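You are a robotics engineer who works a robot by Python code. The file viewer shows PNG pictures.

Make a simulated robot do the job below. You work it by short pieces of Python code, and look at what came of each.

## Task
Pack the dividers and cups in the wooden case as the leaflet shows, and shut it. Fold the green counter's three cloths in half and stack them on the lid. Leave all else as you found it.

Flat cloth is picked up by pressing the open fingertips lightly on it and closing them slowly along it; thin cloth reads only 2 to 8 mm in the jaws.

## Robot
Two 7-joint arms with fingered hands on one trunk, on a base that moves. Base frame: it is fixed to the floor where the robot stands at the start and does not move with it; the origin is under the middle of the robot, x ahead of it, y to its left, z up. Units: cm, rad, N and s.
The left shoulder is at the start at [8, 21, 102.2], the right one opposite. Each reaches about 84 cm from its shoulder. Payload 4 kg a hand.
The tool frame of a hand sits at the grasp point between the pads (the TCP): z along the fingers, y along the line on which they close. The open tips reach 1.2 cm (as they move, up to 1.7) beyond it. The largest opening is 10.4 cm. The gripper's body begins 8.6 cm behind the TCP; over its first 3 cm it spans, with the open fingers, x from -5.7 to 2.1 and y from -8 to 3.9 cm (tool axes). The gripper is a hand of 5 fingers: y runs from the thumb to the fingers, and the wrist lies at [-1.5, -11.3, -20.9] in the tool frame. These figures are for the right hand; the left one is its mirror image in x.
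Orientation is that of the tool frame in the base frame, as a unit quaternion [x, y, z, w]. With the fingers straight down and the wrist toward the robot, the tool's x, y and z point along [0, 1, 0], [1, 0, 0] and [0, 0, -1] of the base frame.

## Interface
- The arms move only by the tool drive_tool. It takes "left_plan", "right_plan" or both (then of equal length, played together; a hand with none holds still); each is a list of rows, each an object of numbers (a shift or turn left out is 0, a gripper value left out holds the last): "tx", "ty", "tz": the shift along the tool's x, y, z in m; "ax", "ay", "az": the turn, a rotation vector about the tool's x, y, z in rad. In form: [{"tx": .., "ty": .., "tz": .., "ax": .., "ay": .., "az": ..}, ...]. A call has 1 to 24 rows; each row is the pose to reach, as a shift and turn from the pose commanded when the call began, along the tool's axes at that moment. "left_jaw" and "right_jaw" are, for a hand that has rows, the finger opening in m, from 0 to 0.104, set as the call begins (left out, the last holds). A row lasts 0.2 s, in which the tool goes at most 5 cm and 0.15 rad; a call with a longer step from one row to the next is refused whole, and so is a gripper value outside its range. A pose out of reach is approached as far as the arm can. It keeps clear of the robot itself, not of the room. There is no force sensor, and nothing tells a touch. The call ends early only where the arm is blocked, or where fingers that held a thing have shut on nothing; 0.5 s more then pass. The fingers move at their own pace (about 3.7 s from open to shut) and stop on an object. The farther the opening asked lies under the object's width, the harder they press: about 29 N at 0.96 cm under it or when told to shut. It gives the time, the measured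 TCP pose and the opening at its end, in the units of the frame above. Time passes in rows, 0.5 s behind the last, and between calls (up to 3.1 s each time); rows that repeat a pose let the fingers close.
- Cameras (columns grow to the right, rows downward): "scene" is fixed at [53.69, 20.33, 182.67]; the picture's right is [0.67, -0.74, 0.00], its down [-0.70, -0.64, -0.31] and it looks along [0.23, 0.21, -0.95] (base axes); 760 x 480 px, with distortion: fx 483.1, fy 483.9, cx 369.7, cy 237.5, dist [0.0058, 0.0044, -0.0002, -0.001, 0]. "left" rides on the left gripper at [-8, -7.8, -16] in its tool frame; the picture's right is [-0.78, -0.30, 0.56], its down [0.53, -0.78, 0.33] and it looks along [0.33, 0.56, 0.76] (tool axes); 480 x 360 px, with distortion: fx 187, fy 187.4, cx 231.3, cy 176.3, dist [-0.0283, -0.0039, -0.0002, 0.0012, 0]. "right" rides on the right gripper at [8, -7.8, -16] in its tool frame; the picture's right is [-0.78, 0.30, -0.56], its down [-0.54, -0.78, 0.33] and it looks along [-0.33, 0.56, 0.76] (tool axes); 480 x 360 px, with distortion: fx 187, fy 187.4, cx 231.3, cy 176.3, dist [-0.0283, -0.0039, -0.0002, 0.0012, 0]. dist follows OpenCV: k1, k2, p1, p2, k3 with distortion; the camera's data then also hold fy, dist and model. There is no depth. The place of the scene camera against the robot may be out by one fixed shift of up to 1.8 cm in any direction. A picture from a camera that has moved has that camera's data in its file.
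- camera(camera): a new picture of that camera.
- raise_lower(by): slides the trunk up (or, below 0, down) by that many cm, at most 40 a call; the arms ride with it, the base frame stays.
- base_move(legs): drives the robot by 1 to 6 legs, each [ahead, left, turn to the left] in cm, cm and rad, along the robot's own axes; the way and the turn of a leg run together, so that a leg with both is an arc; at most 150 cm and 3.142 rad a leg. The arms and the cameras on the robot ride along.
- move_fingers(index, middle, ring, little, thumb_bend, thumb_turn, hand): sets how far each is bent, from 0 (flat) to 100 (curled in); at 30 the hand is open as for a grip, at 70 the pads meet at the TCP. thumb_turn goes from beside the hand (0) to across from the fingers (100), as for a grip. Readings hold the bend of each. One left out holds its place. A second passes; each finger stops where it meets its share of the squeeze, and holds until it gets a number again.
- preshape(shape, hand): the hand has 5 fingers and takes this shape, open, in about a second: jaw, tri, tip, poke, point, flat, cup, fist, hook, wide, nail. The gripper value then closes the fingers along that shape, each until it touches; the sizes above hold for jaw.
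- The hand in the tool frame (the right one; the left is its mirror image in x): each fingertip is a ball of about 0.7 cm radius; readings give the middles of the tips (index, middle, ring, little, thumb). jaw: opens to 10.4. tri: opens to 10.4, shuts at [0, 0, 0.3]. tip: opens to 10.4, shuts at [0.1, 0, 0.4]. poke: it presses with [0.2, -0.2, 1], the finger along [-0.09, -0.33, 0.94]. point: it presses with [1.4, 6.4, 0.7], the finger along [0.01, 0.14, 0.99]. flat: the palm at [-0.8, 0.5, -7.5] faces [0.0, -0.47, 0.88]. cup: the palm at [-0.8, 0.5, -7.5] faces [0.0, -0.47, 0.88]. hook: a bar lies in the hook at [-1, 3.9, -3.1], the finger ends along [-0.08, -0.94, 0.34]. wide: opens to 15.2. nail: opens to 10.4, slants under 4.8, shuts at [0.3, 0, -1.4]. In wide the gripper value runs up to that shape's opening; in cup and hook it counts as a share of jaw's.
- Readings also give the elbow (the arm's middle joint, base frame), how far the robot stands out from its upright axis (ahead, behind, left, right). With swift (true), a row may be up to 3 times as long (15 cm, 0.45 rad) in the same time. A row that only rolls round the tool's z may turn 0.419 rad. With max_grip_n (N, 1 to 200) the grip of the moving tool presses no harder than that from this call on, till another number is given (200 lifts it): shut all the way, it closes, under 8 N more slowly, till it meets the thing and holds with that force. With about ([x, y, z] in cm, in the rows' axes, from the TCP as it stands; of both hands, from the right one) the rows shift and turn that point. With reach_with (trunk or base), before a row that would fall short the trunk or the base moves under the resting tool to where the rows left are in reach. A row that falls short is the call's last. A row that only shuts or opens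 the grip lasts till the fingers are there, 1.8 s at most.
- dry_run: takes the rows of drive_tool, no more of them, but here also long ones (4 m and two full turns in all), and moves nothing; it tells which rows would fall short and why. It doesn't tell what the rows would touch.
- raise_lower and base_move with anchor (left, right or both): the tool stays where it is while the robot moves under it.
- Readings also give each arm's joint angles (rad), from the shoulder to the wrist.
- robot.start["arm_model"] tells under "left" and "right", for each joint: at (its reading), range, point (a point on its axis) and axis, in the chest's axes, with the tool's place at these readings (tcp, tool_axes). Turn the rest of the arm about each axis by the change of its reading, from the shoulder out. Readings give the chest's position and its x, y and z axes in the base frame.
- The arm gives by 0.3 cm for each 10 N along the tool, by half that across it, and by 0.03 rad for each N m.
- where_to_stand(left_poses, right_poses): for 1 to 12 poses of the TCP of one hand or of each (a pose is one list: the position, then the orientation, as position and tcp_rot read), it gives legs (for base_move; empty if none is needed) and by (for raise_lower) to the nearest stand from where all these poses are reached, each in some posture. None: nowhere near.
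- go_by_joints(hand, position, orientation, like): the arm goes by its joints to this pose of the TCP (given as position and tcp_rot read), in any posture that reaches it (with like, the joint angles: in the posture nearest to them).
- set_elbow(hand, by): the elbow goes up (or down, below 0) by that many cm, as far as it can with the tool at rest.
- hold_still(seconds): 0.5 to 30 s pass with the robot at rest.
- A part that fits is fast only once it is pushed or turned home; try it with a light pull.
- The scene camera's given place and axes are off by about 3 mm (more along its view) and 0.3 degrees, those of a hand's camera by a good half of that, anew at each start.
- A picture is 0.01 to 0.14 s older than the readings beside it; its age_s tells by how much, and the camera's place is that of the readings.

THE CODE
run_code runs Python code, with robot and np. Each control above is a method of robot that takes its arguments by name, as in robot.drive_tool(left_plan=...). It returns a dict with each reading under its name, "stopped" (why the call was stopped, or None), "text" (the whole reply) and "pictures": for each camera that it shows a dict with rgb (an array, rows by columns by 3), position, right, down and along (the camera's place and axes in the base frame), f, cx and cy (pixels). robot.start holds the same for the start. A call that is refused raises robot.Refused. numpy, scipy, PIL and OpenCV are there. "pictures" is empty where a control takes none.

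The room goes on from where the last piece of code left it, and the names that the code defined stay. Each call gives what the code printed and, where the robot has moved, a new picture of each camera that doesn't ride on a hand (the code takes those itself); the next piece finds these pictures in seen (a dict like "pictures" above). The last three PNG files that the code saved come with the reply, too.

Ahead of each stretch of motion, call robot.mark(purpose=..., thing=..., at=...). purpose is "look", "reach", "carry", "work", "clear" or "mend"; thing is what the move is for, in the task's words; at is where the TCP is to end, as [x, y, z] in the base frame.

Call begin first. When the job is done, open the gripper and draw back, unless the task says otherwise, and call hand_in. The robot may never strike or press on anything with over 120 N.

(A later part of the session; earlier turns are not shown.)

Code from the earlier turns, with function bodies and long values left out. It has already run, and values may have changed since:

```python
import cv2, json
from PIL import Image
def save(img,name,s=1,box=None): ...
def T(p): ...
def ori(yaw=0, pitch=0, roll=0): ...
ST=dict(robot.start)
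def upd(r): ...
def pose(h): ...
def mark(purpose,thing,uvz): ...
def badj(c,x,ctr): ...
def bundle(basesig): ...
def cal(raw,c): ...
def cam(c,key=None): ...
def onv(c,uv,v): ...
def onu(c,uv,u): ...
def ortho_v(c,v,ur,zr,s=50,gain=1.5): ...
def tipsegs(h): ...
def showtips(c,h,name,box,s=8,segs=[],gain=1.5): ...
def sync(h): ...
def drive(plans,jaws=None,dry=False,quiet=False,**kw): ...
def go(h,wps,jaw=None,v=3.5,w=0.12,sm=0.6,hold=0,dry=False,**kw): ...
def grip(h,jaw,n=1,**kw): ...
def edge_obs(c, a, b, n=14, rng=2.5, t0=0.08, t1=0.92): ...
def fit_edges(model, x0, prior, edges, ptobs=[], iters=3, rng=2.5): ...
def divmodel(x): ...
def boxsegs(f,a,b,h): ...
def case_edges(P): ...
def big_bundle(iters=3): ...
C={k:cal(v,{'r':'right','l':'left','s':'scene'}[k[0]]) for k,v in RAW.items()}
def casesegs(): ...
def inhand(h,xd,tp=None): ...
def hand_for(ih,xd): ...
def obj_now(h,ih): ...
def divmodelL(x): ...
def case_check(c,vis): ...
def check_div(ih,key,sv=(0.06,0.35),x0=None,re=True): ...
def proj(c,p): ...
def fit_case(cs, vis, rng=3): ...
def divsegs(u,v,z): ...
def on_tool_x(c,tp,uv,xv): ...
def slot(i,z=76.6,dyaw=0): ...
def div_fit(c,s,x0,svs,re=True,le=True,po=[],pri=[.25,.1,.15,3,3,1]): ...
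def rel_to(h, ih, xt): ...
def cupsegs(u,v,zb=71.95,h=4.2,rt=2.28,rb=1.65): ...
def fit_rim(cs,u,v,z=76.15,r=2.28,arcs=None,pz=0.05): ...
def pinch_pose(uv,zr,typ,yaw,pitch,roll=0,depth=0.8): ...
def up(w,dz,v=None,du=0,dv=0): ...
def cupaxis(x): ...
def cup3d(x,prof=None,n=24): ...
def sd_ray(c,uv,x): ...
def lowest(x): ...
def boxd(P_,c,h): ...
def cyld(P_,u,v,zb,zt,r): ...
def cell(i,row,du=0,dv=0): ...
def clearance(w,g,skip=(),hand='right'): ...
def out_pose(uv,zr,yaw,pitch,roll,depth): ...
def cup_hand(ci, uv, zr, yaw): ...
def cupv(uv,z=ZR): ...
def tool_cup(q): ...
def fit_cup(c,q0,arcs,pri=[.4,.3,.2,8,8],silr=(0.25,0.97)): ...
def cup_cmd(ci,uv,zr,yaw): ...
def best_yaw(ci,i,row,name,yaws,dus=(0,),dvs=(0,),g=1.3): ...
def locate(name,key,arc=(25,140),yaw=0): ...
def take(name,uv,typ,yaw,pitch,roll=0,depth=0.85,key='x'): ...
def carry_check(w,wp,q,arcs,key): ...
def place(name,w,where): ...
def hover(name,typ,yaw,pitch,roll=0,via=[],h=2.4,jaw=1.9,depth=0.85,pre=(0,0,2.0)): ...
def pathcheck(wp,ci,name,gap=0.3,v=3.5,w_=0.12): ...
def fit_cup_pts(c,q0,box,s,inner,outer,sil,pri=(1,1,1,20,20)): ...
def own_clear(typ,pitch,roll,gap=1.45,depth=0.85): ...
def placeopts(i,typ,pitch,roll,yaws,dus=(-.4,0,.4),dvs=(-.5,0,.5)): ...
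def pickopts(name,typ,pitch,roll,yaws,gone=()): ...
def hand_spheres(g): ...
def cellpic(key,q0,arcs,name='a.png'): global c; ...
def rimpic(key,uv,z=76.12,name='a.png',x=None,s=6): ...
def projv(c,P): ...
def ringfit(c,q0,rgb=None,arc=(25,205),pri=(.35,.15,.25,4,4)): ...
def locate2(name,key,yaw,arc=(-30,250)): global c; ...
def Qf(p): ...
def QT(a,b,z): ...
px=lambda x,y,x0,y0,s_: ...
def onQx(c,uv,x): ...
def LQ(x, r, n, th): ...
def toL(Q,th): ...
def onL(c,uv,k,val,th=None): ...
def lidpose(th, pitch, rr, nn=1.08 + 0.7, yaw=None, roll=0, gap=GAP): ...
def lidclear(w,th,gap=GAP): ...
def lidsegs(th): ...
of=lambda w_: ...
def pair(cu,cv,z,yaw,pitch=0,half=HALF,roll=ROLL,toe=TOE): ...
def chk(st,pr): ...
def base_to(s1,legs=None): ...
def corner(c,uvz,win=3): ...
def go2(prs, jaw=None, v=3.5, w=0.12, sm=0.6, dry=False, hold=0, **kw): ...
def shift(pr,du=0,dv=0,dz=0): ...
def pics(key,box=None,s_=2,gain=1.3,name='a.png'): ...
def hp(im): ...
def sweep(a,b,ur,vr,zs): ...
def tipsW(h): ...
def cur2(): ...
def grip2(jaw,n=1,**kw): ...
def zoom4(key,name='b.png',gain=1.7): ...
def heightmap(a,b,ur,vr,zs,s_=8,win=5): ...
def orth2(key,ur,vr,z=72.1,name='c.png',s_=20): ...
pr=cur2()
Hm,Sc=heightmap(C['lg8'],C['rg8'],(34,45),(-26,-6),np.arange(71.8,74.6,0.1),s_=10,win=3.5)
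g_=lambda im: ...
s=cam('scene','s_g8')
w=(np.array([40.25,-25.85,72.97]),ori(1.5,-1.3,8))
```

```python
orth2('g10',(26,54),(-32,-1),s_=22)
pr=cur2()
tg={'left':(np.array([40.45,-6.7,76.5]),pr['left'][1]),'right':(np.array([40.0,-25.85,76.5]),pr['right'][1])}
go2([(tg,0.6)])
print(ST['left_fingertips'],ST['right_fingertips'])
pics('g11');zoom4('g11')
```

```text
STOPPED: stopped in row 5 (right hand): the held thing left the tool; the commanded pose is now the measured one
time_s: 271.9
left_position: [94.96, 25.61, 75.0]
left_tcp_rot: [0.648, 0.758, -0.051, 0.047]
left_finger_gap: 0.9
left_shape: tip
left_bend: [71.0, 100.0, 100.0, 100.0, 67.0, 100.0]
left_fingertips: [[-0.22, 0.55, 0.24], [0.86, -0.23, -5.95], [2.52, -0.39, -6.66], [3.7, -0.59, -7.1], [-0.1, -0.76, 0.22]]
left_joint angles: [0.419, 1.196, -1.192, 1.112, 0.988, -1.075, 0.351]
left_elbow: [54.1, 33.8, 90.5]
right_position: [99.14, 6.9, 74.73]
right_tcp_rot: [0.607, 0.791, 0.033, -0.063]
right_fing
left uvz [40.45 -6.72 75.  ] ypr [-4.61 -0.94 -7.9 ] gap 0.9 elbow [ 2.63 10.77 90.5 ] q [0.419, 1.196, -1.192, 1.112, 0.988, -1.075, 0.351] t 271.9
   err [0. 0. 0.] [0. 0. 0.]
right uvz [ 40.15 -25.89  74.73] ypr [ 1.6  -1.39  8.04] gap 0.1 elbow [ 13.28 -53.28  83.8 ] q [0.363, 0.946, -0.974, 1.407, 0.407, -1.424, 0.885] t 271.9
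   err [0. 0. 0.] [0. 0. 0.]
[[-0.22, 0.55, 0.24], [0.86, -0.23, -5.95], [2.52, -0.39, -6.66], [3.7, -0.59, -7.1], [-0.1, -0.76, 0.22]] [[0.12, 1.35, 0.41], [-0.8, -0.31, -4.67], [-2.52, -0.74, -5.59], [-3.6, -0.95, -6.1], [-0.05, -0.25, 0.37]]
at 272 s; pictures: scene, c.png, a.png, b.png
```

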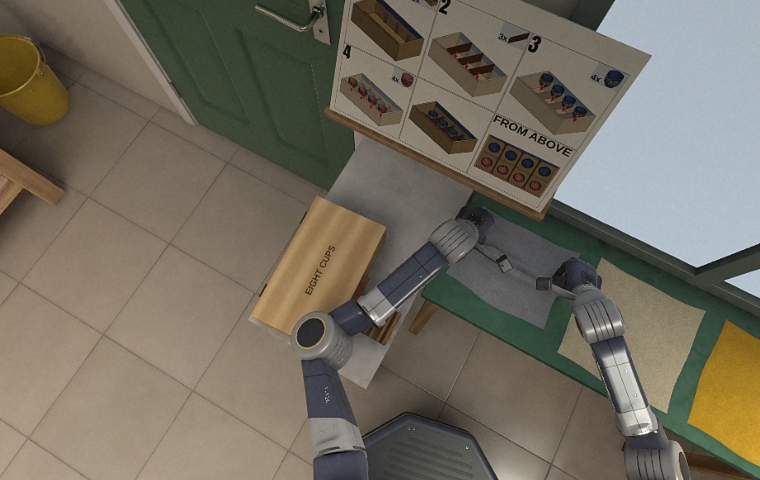

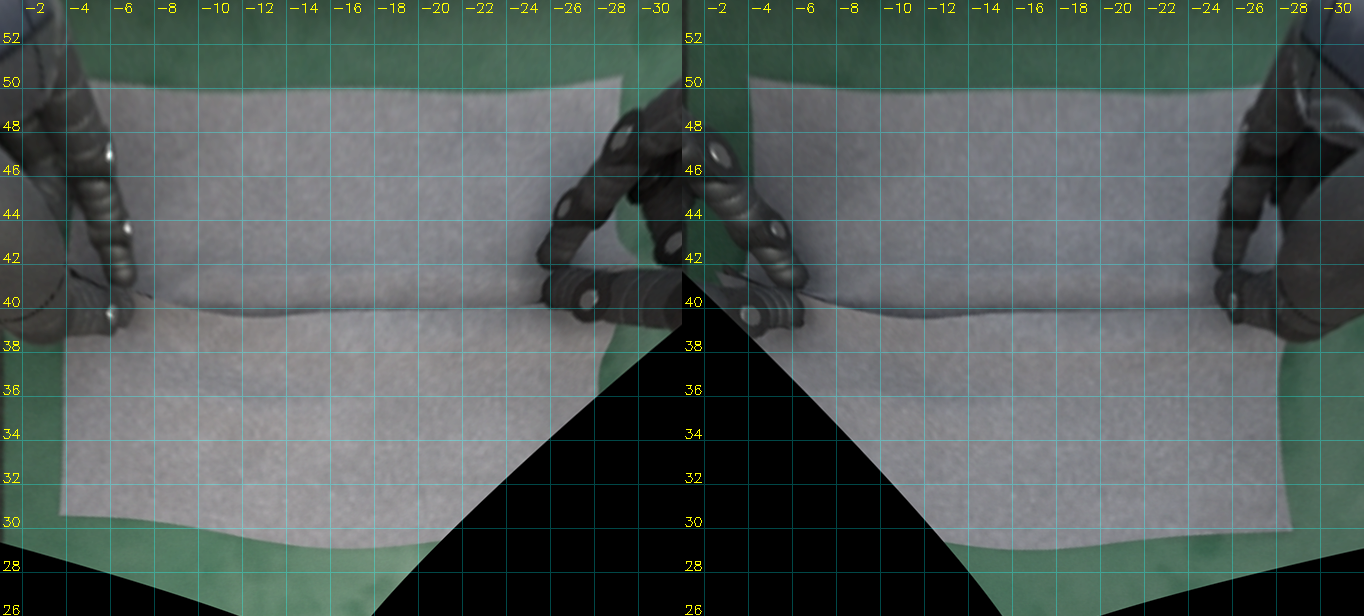

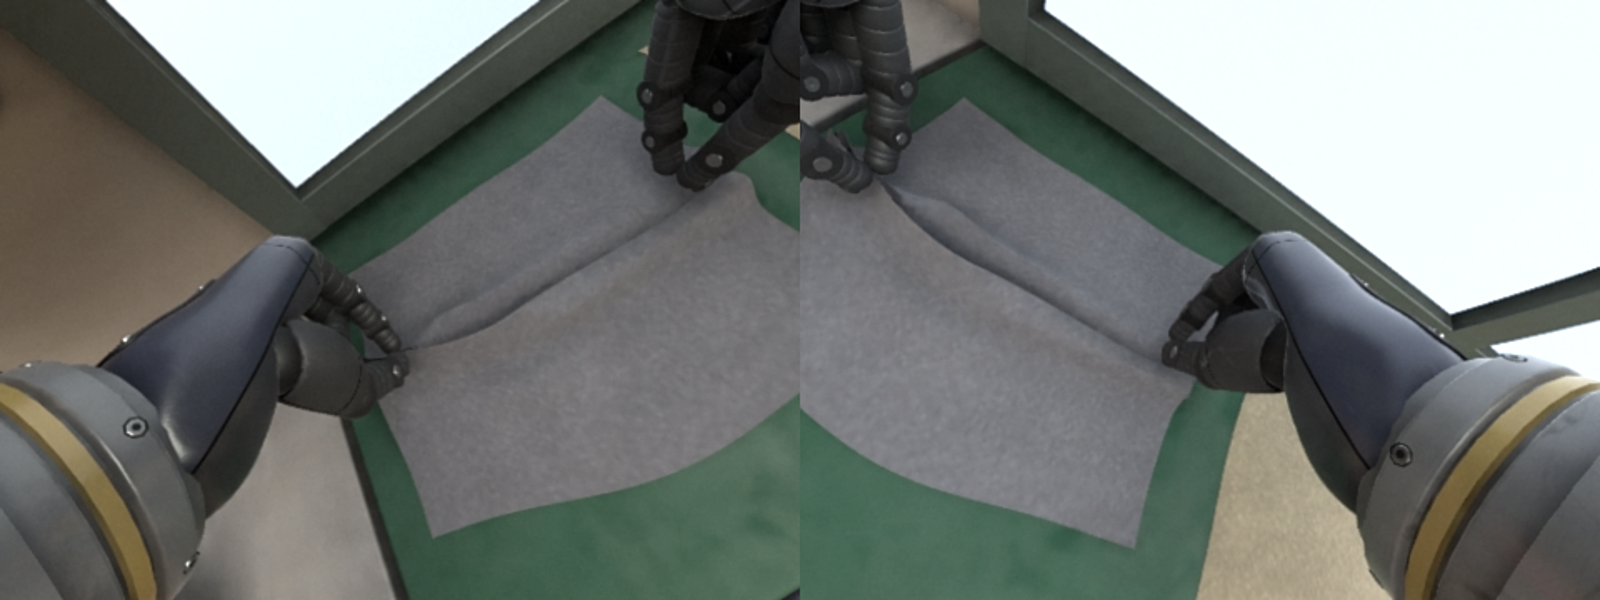

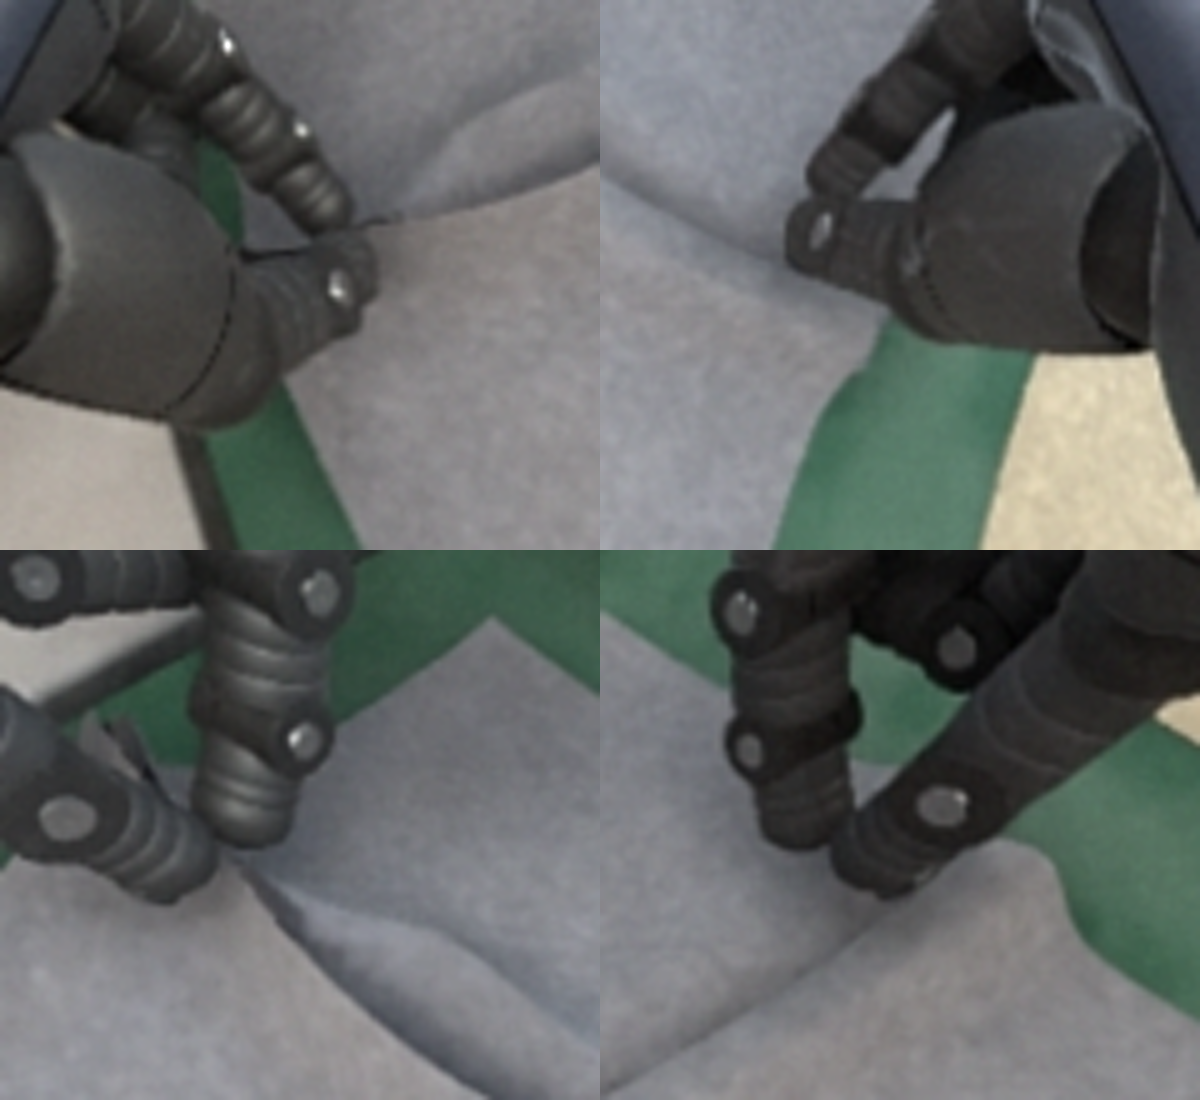

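```python
Hm,Sc=heightmap(C['lg11'],C['rg11'],(34,46),(-28,-8),np.arange(71.8,75.6,0.1),s_=10,win=3.5)
print('v   ',-8-np.arange(10,200,20)/10)
for i in range(2,Hm.shape[0],5): print(round(46-i/10,1),np.where(Sc[i,10::20]>0.5,Hm[i,10::20]-72,np.nan).round(1))
orth2('g11',(26,54),(-32,-1),s_=22)
g_=lambda im:np.clip((im.astype(float)-10)*2.0,0,255).astype('u1')
Image.fromarray(cv2.resize(g_(C['lg11']['rgb'])[60:170,350:480],None,fx=8,fy=8,interpolation=cv2.INTER_CUBIC)).save('b.png')
```

```text
v    [ -9. -11. -13. -15. -17. -19. -21. -23. -25. -27.]
45.8 [0.4 0.1 0.2 0.1 0.1 0.1 0.2 0.1 3.5 nan]
45.3 [ 0.4  0.2  0.3 -0.   0.2  0.1  0.1  0.2  nan  nan]
44.8 [ 0.4  0.2  0.3 -0.   0.3  0.2  nan  0.2  0.3  nan]
44.3 [0.4 0.2 0.1 0.1 0.3 0.2 0.2 0.2 0.3 nan]
43.8 [ 0.4 -0.   0.1  0.1  0.2  0.2  0.2  0.2  0.3  nan]
43.3 [0.4 0.1 nan 0.1 0.1 0.1 0.3 0.2 3.3 nan]
42.8 [0.4 0.3 nan 0.2 0.2 0.2 0.3 0.2 3.  nan]
42.3 [0.8 0.8 0.3 0.3 0.5 0.4 nan 0.4 3.  nan]
41.8 [1.2 1.4 1.5 0.8 0.9 0.5 nan 0.5 2.1 nan]
41.3 [1.5 2.1 1.7 1.5 1.2 0.8 0.6 0.6 2.2 3.1]
40.8 [ 1.8  2.3 -0.2 -0.2 -0.2  1.1  1.   0.8  2.2 -0. ]
40.3 [ 2.6  2.4 -0.2 -0.2  0.7  1.  -0.1  0.7  2.3  0.3]
39.8 [ 3.   2.6  1.5 -0.2  0.9  1.2  0.7  0.8  2.3  0.7]
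39.3 [3.2 3.1 2.8 0.7 1.9 2.7 2.9 1.5 2.3 0.8]
38.8 [3.3 3.3 3.5 1.6 1.9 3.5 3.3 2.6 0.4 2.1]
38.3 [3.5 3.4 3.5 1.9 1.7 3.5 3.4 1.1 1.1 0.9]
37.8 [nan 3.5 3.5 3.4 1.6 1.4 1.5 1.4 1.8 0.9]
37.3 [0.5 0.5 0.7 0.9 0.9 1.  1.  2.4 2.2 0.7]
36.8 [0.4 0.5 0.5 0.7 0.5 0.4 1.8 0.3 0.3 0.6]
36.3 [0.4 0.6 0.5 0.6 0.4 0.4 0.2 0.3 0.3 0.5]
35.8 [0.4 0.5 0.6 0.6 0.4 0.3 0.2 0.3 0.4 0.6]
35.3 [0.4 0.4 0.6 0.6 0.4 0.2 0.2 0.3 0.3 0.6]
34.8 [0.4 0.3 0.5 0.4 0.3 0.2 0.2 0.2 0.3 0.4]
34.3 [0.3 0.2 0.4 0.4 0.3 0.3 0.2 0.2 0.3 0.3]
at 272 s; pictures: c.png, b.png
```

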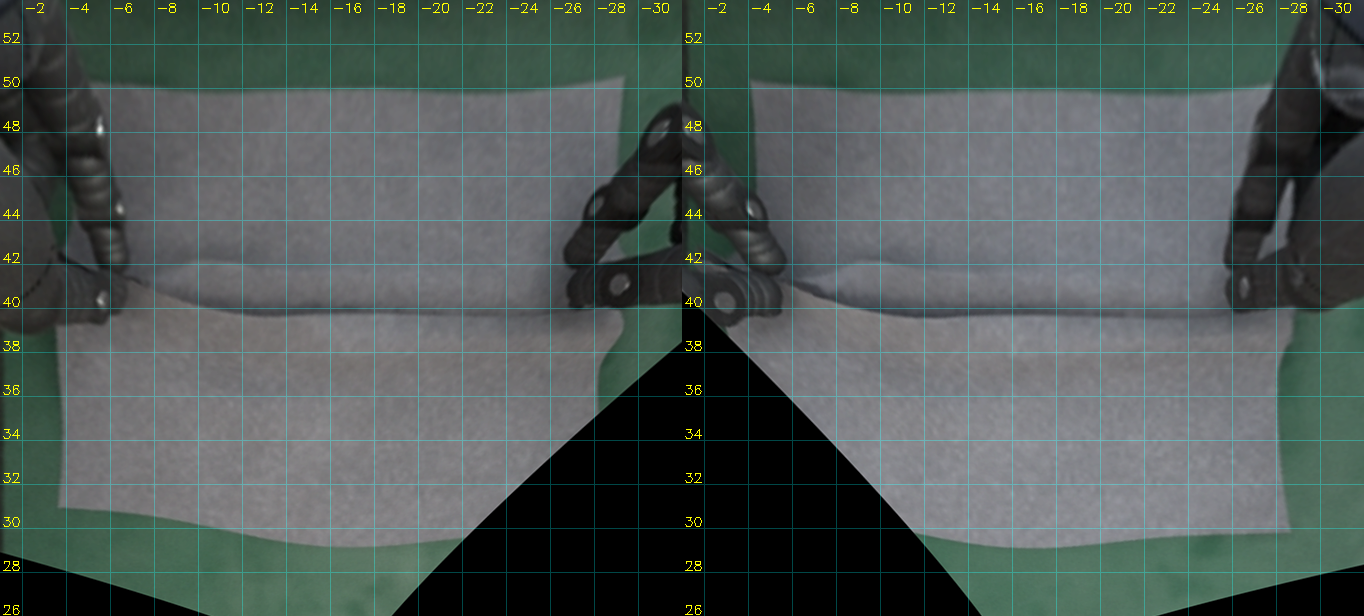

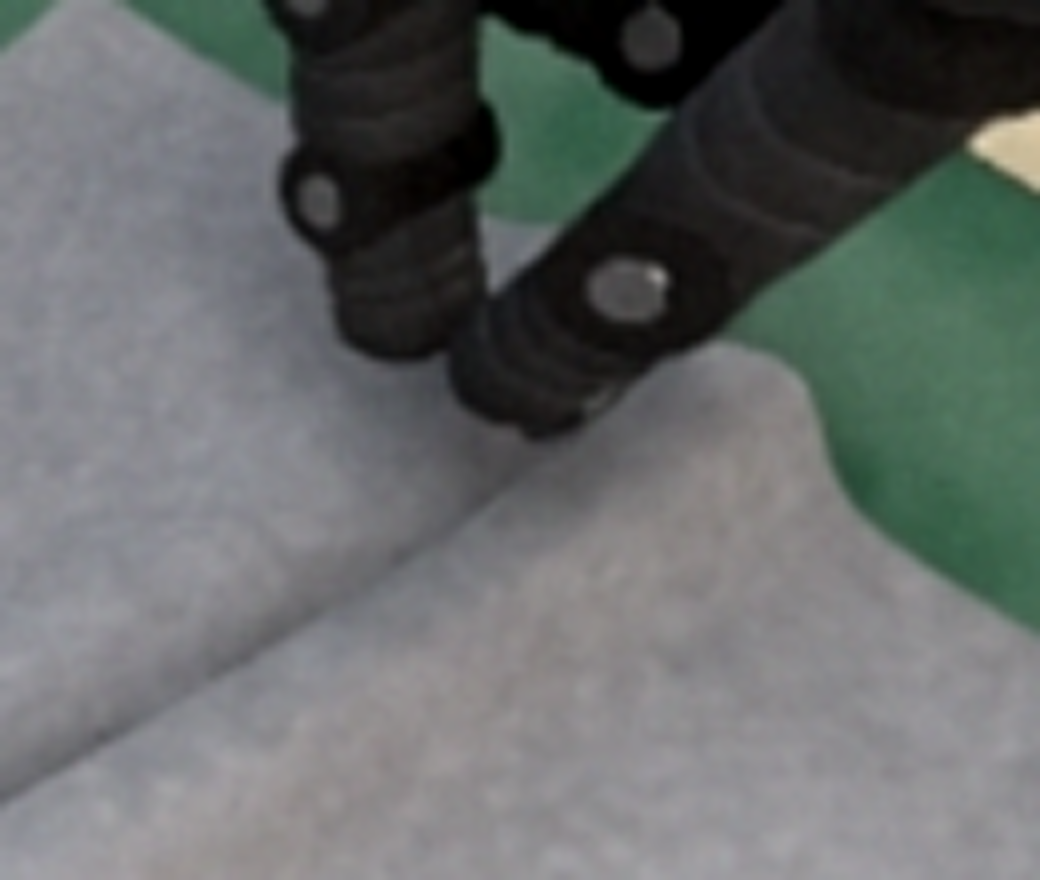

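```python
w=(np.array([40.05,-25.3,73.05]),ori(3.5,-0.3,2.5))
go('right',[up(w,2.8,1.0)],jaw=1.0)
r=upd(robot.preshape(shape='jaw',hand='right'));print(ST['right_fingertips'],ST['right_finger_gap'])
go('right',[up(w,2.3,0.12),up(w,0.8,0.6),up(w,0,0.35)],jaw=8.0)
def alltips(h):
    p,r=pose(h);return np.array([T(p+r.apply(t)) for t in np.array(ST[h+'_fingertips'])]).round(2).tolist()
print(alltips('right'),ST['right_fingertips'],ST['left_finger_gap'])
pics('g12');zoom4('g12')
```

```text
right uvz [ 40.02 -25.3   75.89] ypr [ 3.51 -0.53  2.45] gap 0.92 elbow [ 14.55 -52.25  85.2 ] q [0.312, 1.004, -0.997, 1.388, 0.386, -1.487, 0.866] t 272.9
   err [-0.03 -0.    0.04] [ 0.23 -0.05 -0.  ]
[[0.56, 5.74, 0.33], [-1.12, 5.42, 0.46], [-2.64, 5.5, 0.1], [-4.25, 4.99, -1.51], [-0.01, -5.8, 0.25]] 9.42
right uvz [ 40.09 -25.28  73.24] ypr [ 3.5  -0.12  2.48] gap 7.98 elbow [ 13.61 -52.33  83.9 ] q [0.319, 0.949, -1.018, 1.367, 0.342, -1.422, 0.869] t 277.0
   err [0.04 0.02 0.19] [-0.18 -0.02 -0.01]
[[44.76, -24.34, 72.89], [44.74, -26.09, 72.87], [45.02, -27.67, 73.08], [45.17, -29.29, 74.46], [35.28, -25.48, 72.93]] [[0.64, 4.72, 0.37], [-1.11, 4.59, 0.31], [-2.69, 4.78, 0.03], [-4.26, 4.82, -1.42], [0.08, -4.81, 0.32]] 0.9
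at 277 s; pictures: scene, a.png, b.png
```

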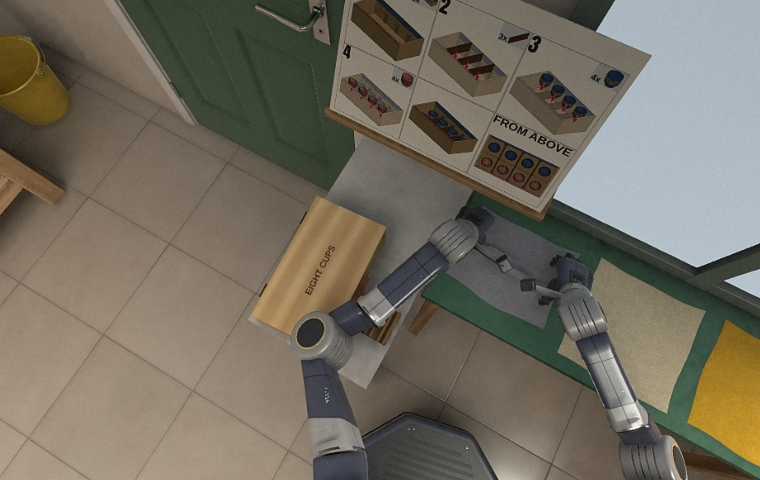

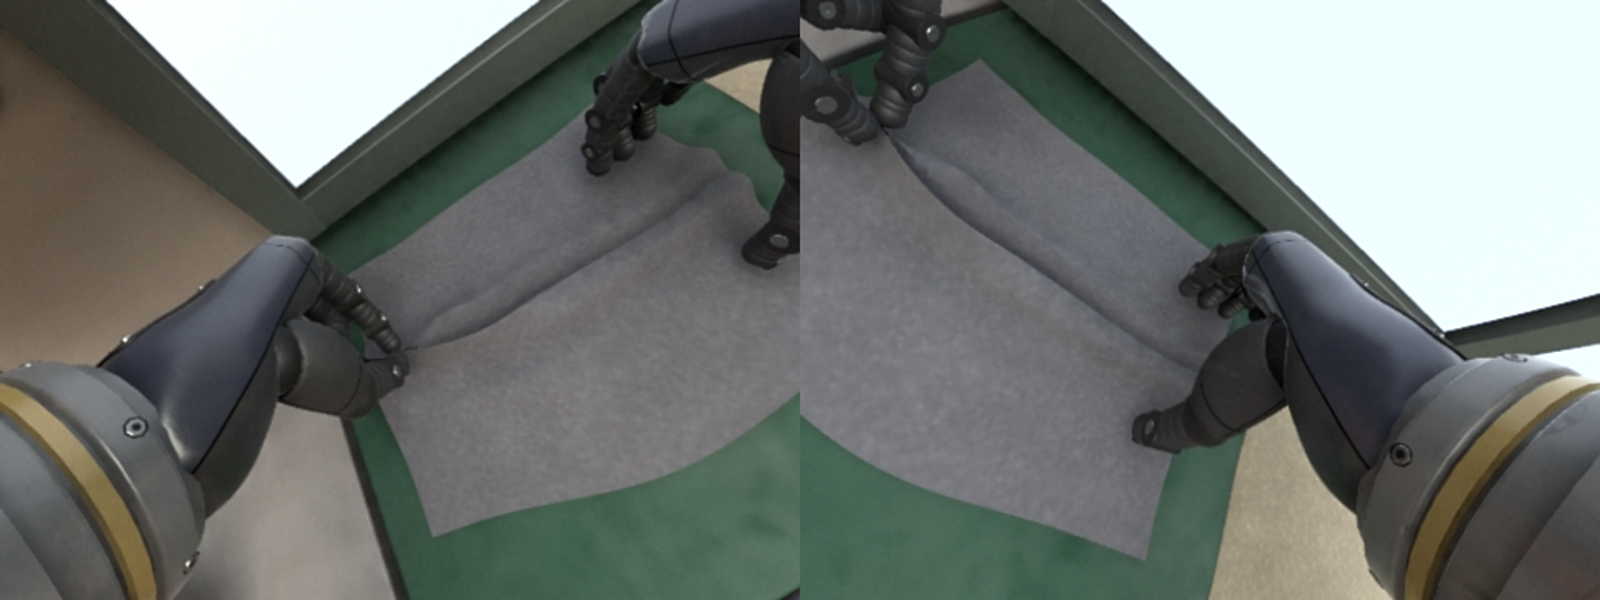

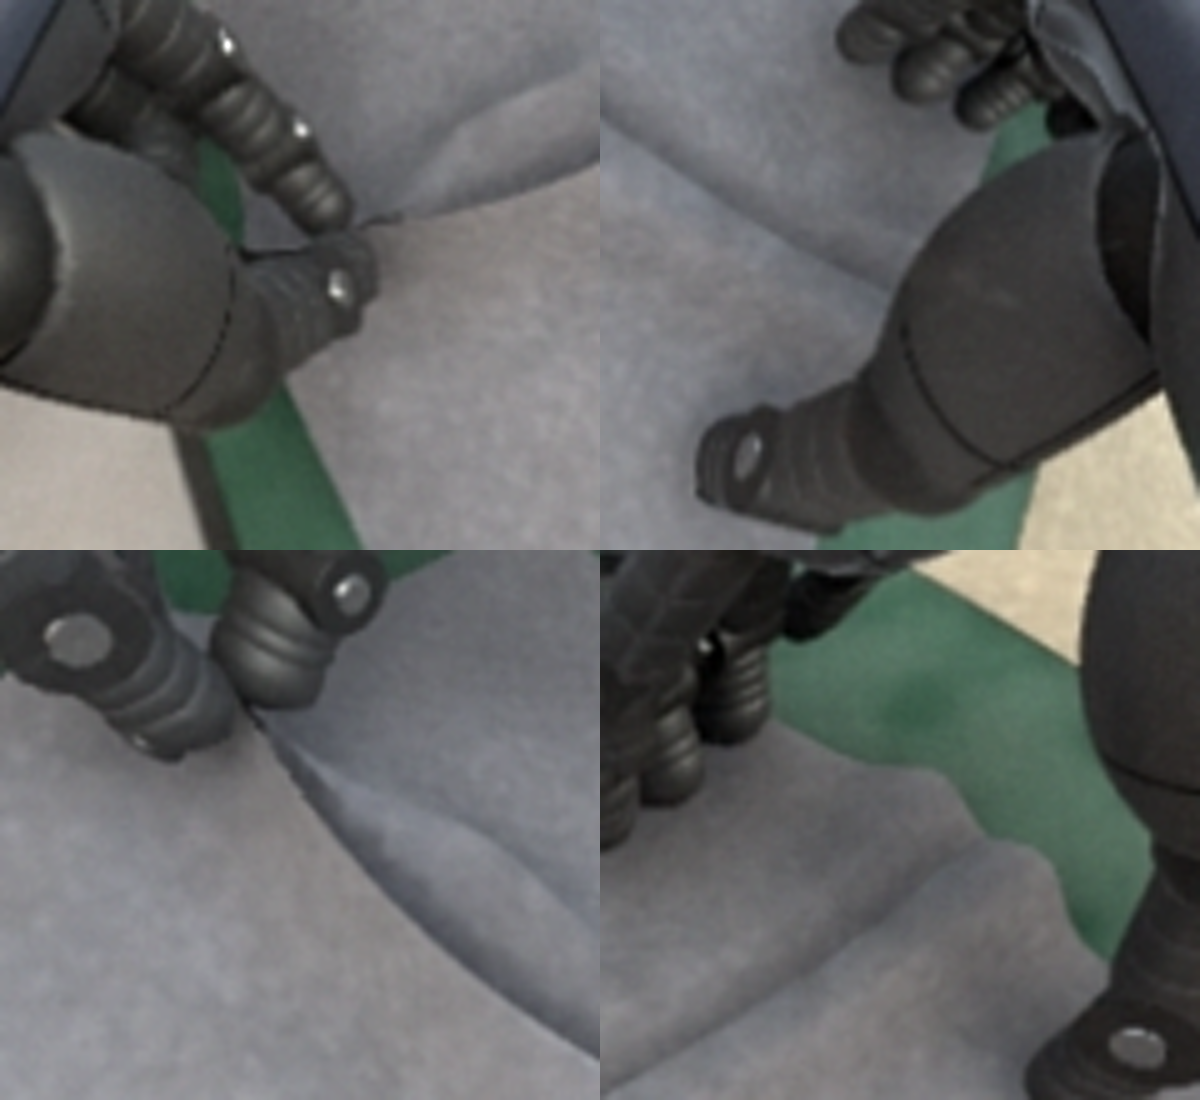

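```python
r=grip('right',4.0,n=1,max_grip_n=200)
print(alltips('right'),ST['right_fingertips'],ST['left_finger_gap'],ST['right_bend'])
pics('g13');zoom4('g13');orth2('g13',(26,54),(-32,-1),s_=22)
```

```text
right uvz [ 40.15 -25.32  73.14] ypr [ 3.5  -0.12  2.48] gap 2.73 elbow [ 13.61 -52.33  83.9 ] q [0.319, 0.949, -1.018, 1.365, 0.342, -1.421, 0.869] t 278.7
   err [ 0.1  -0.02  0.09] [-0.18 -0.02 -0.01]
[[41.13, -24.74, 73.02], [43.07, -26.22, 72.82], [42.38, -27.87, 73.02], [42.84, -29.51, 74.07], [40.03, -25.14, 73.48]] [[0.51, 1.01, 0.14], [-1.09, 2.86, 0.27], [-2.69, 2.07, 0.0], [-4.31, 2.42, -1.12], [0.2, -0.11, -0.33]] 0.9 [70.0, 54.0, 59.0, 59.0, 84.0, 100.0]
at 279 s; pictures: scene, a.png, b.png, c.png
```

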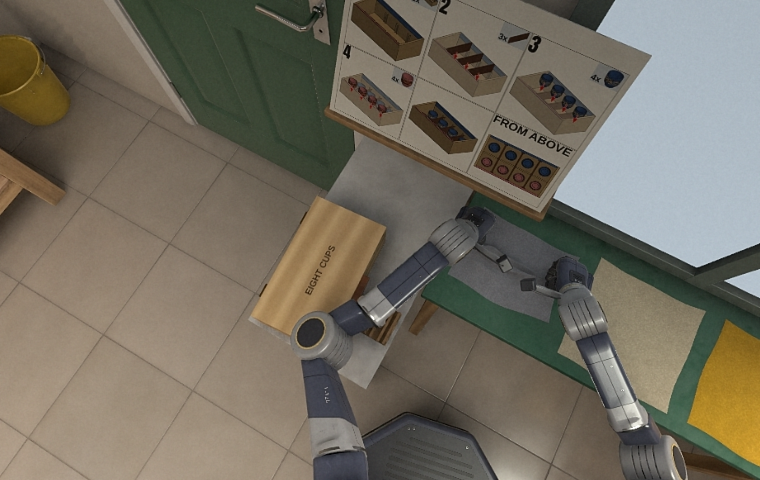

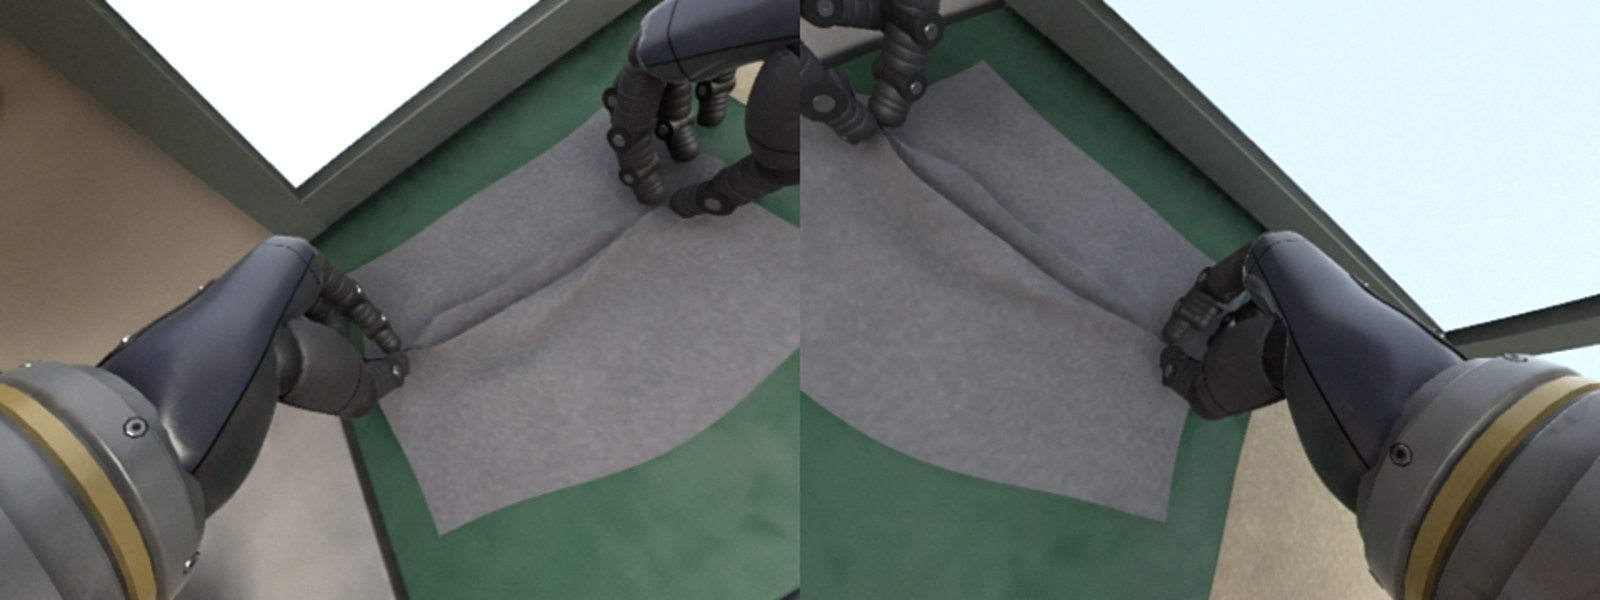

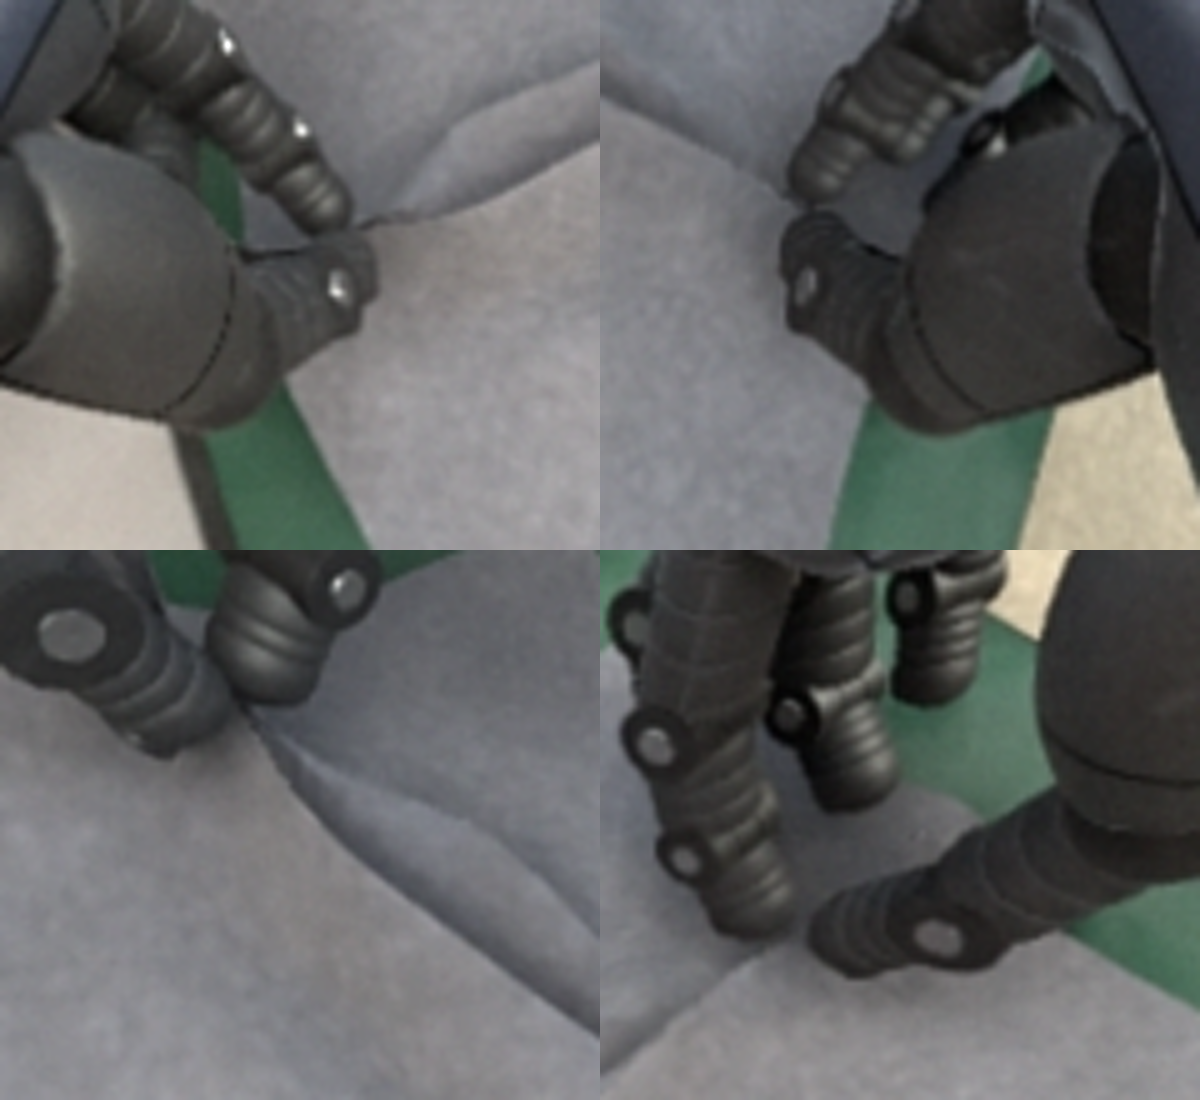

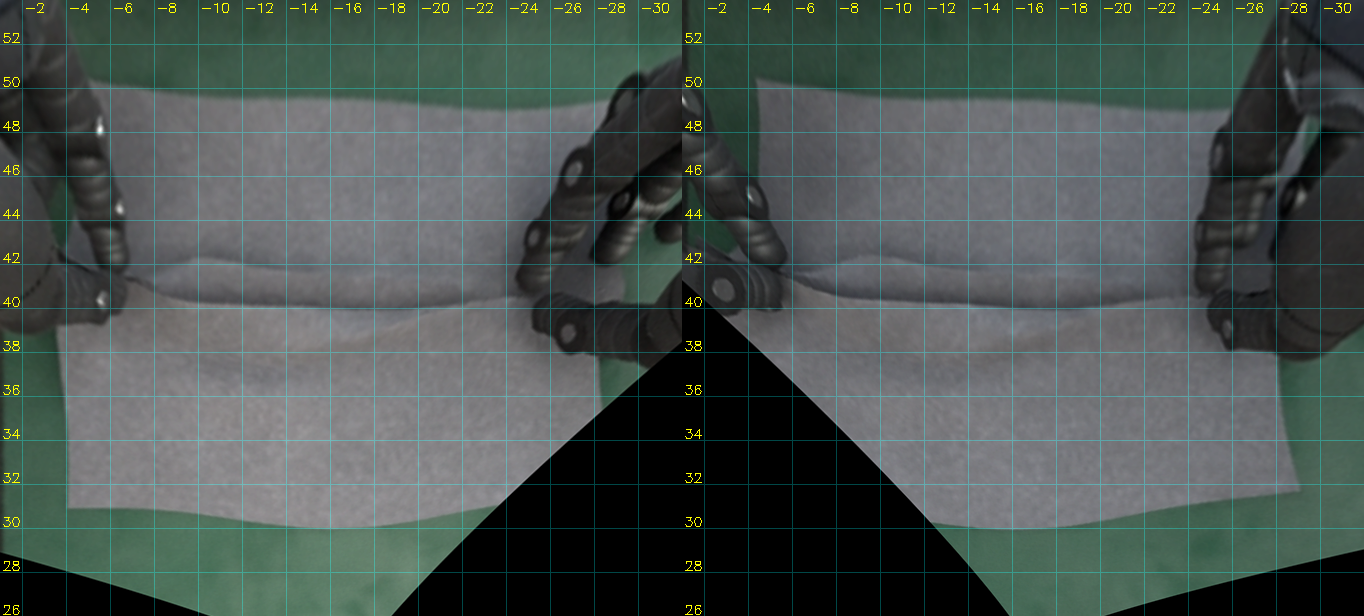

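```python
r=grip('right',0,n=1,max_grip_n=14)
print(alltips('right'),ST['right_fingertips'],ST['right_bend'])
pics('g14');zoom4('g14',name='c.png')
pr=cur2()
tg={'left':(np.array([40.45,-6.7,76.5]),pr['left'][1]),'right':(np.array([40.0,-25.4,76.5]),pr['right'][1])}
go2([(tg,0.6)])
print(ST['left_fingertips'],ST['right_fingertips'])
pics('g15');zoom4('g15')
```

```text
right uvz [ 40.16 -25.31  73.16] ypr [ 3.51 -0.19  2.57] gap 1.83 elbow [ 13.61 -52.33  83.9 ] q [0.319, 0.949, -1.018, 1.365, 0.344, -1.422, 0.869] t 279.8
   err [ 0.11 -0.01  0.11] [-0.11  0.07 -0.01]
[[40.89, -24.64, 72.97], [42.58, -26.26, 72.78], [41.73, -27.93, 73.0], [42.14, -29.55, 74.2], [40.01, -25.26, 73.27]] [[0.61, 0.77, 0.21], [-1.11, 2.35, 0.32], [-2.72, 1.4, 0.03], [-4.3, 1.71, -1.24], [0.06, -0.15, -0.11]] [71.0, 58.0, 65.0, 65.0, 79.0, 100.0]
STOPPED: stopped in row 6 (right hand): the held thing left the tool; the commanded pose is now the measured one
time_s: 281.4
left_position: [94.92, 25.59, 76.14]
left_tcp_rot: [0.648, 0.758, -0.051, 0.047]
left_finger_gap: 0.9
left_shape: tip
left_bend: [71.0, 100.0, 100.0, 100.0, 67.0, 100.0]
left_fingertips: [[-0.22, 0.55, 0.24], [0.86, -0.23, -5.95], [2.52, -0.39, -6.66], [3.7, -0.59, -7.1], [-0.1, -0.76, 0.22]]
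left_joint angles: [0.419, 1.213, -1.178, 1.121, 0.995, -1.1, 0.354]
left_elbow: [54.2, 33.9, 91.0]
right_position: [98.84, 7.37, 75.77]
right_tcp_rot: [0.595, 0.804, 0.01, -0.021]
right_finge
left uvz [40.4  -6.73 76.14] ypr [-4.61 -0.94 -7.9 ] gap 0.9 elbow [ 2.75 10.85 91.  ] q [0.419, 1.213, -1.178, 1.121, 0.995, -1.1, 0.354] t 281.4
   err [0. 0. 0.] [0. 0. 0.]
right uvz [ 39.97 -25.36  75.77] ypr [ 3.51 -0.51  2.62] gap 0.0 elbow [ 14.36 -52.2   84.9 ] q [0.309, 0.991, -0.983, 1.391, 0.374, -1.487, 0.857] t 281.4
   err [0. 0. 0.] [0. 0. 0.]
[[-0.22, 0.55, 0.24], [0.86, -0.23, -5.95], [2.52, -0.39, -6.66], [3.7, -0.59, -7.1], [-0.1, -0.76, 0.22]] [[0.56, 0.48, 0.4], [-1.18, 1.14, 0.39], [-2.72, 0.24, 0.0], [-4.31, 0.58, -1.24], [0.02, -0.58, 0.26]]
at 281 s; pictures: scene, c.png, a.png, b.png
```

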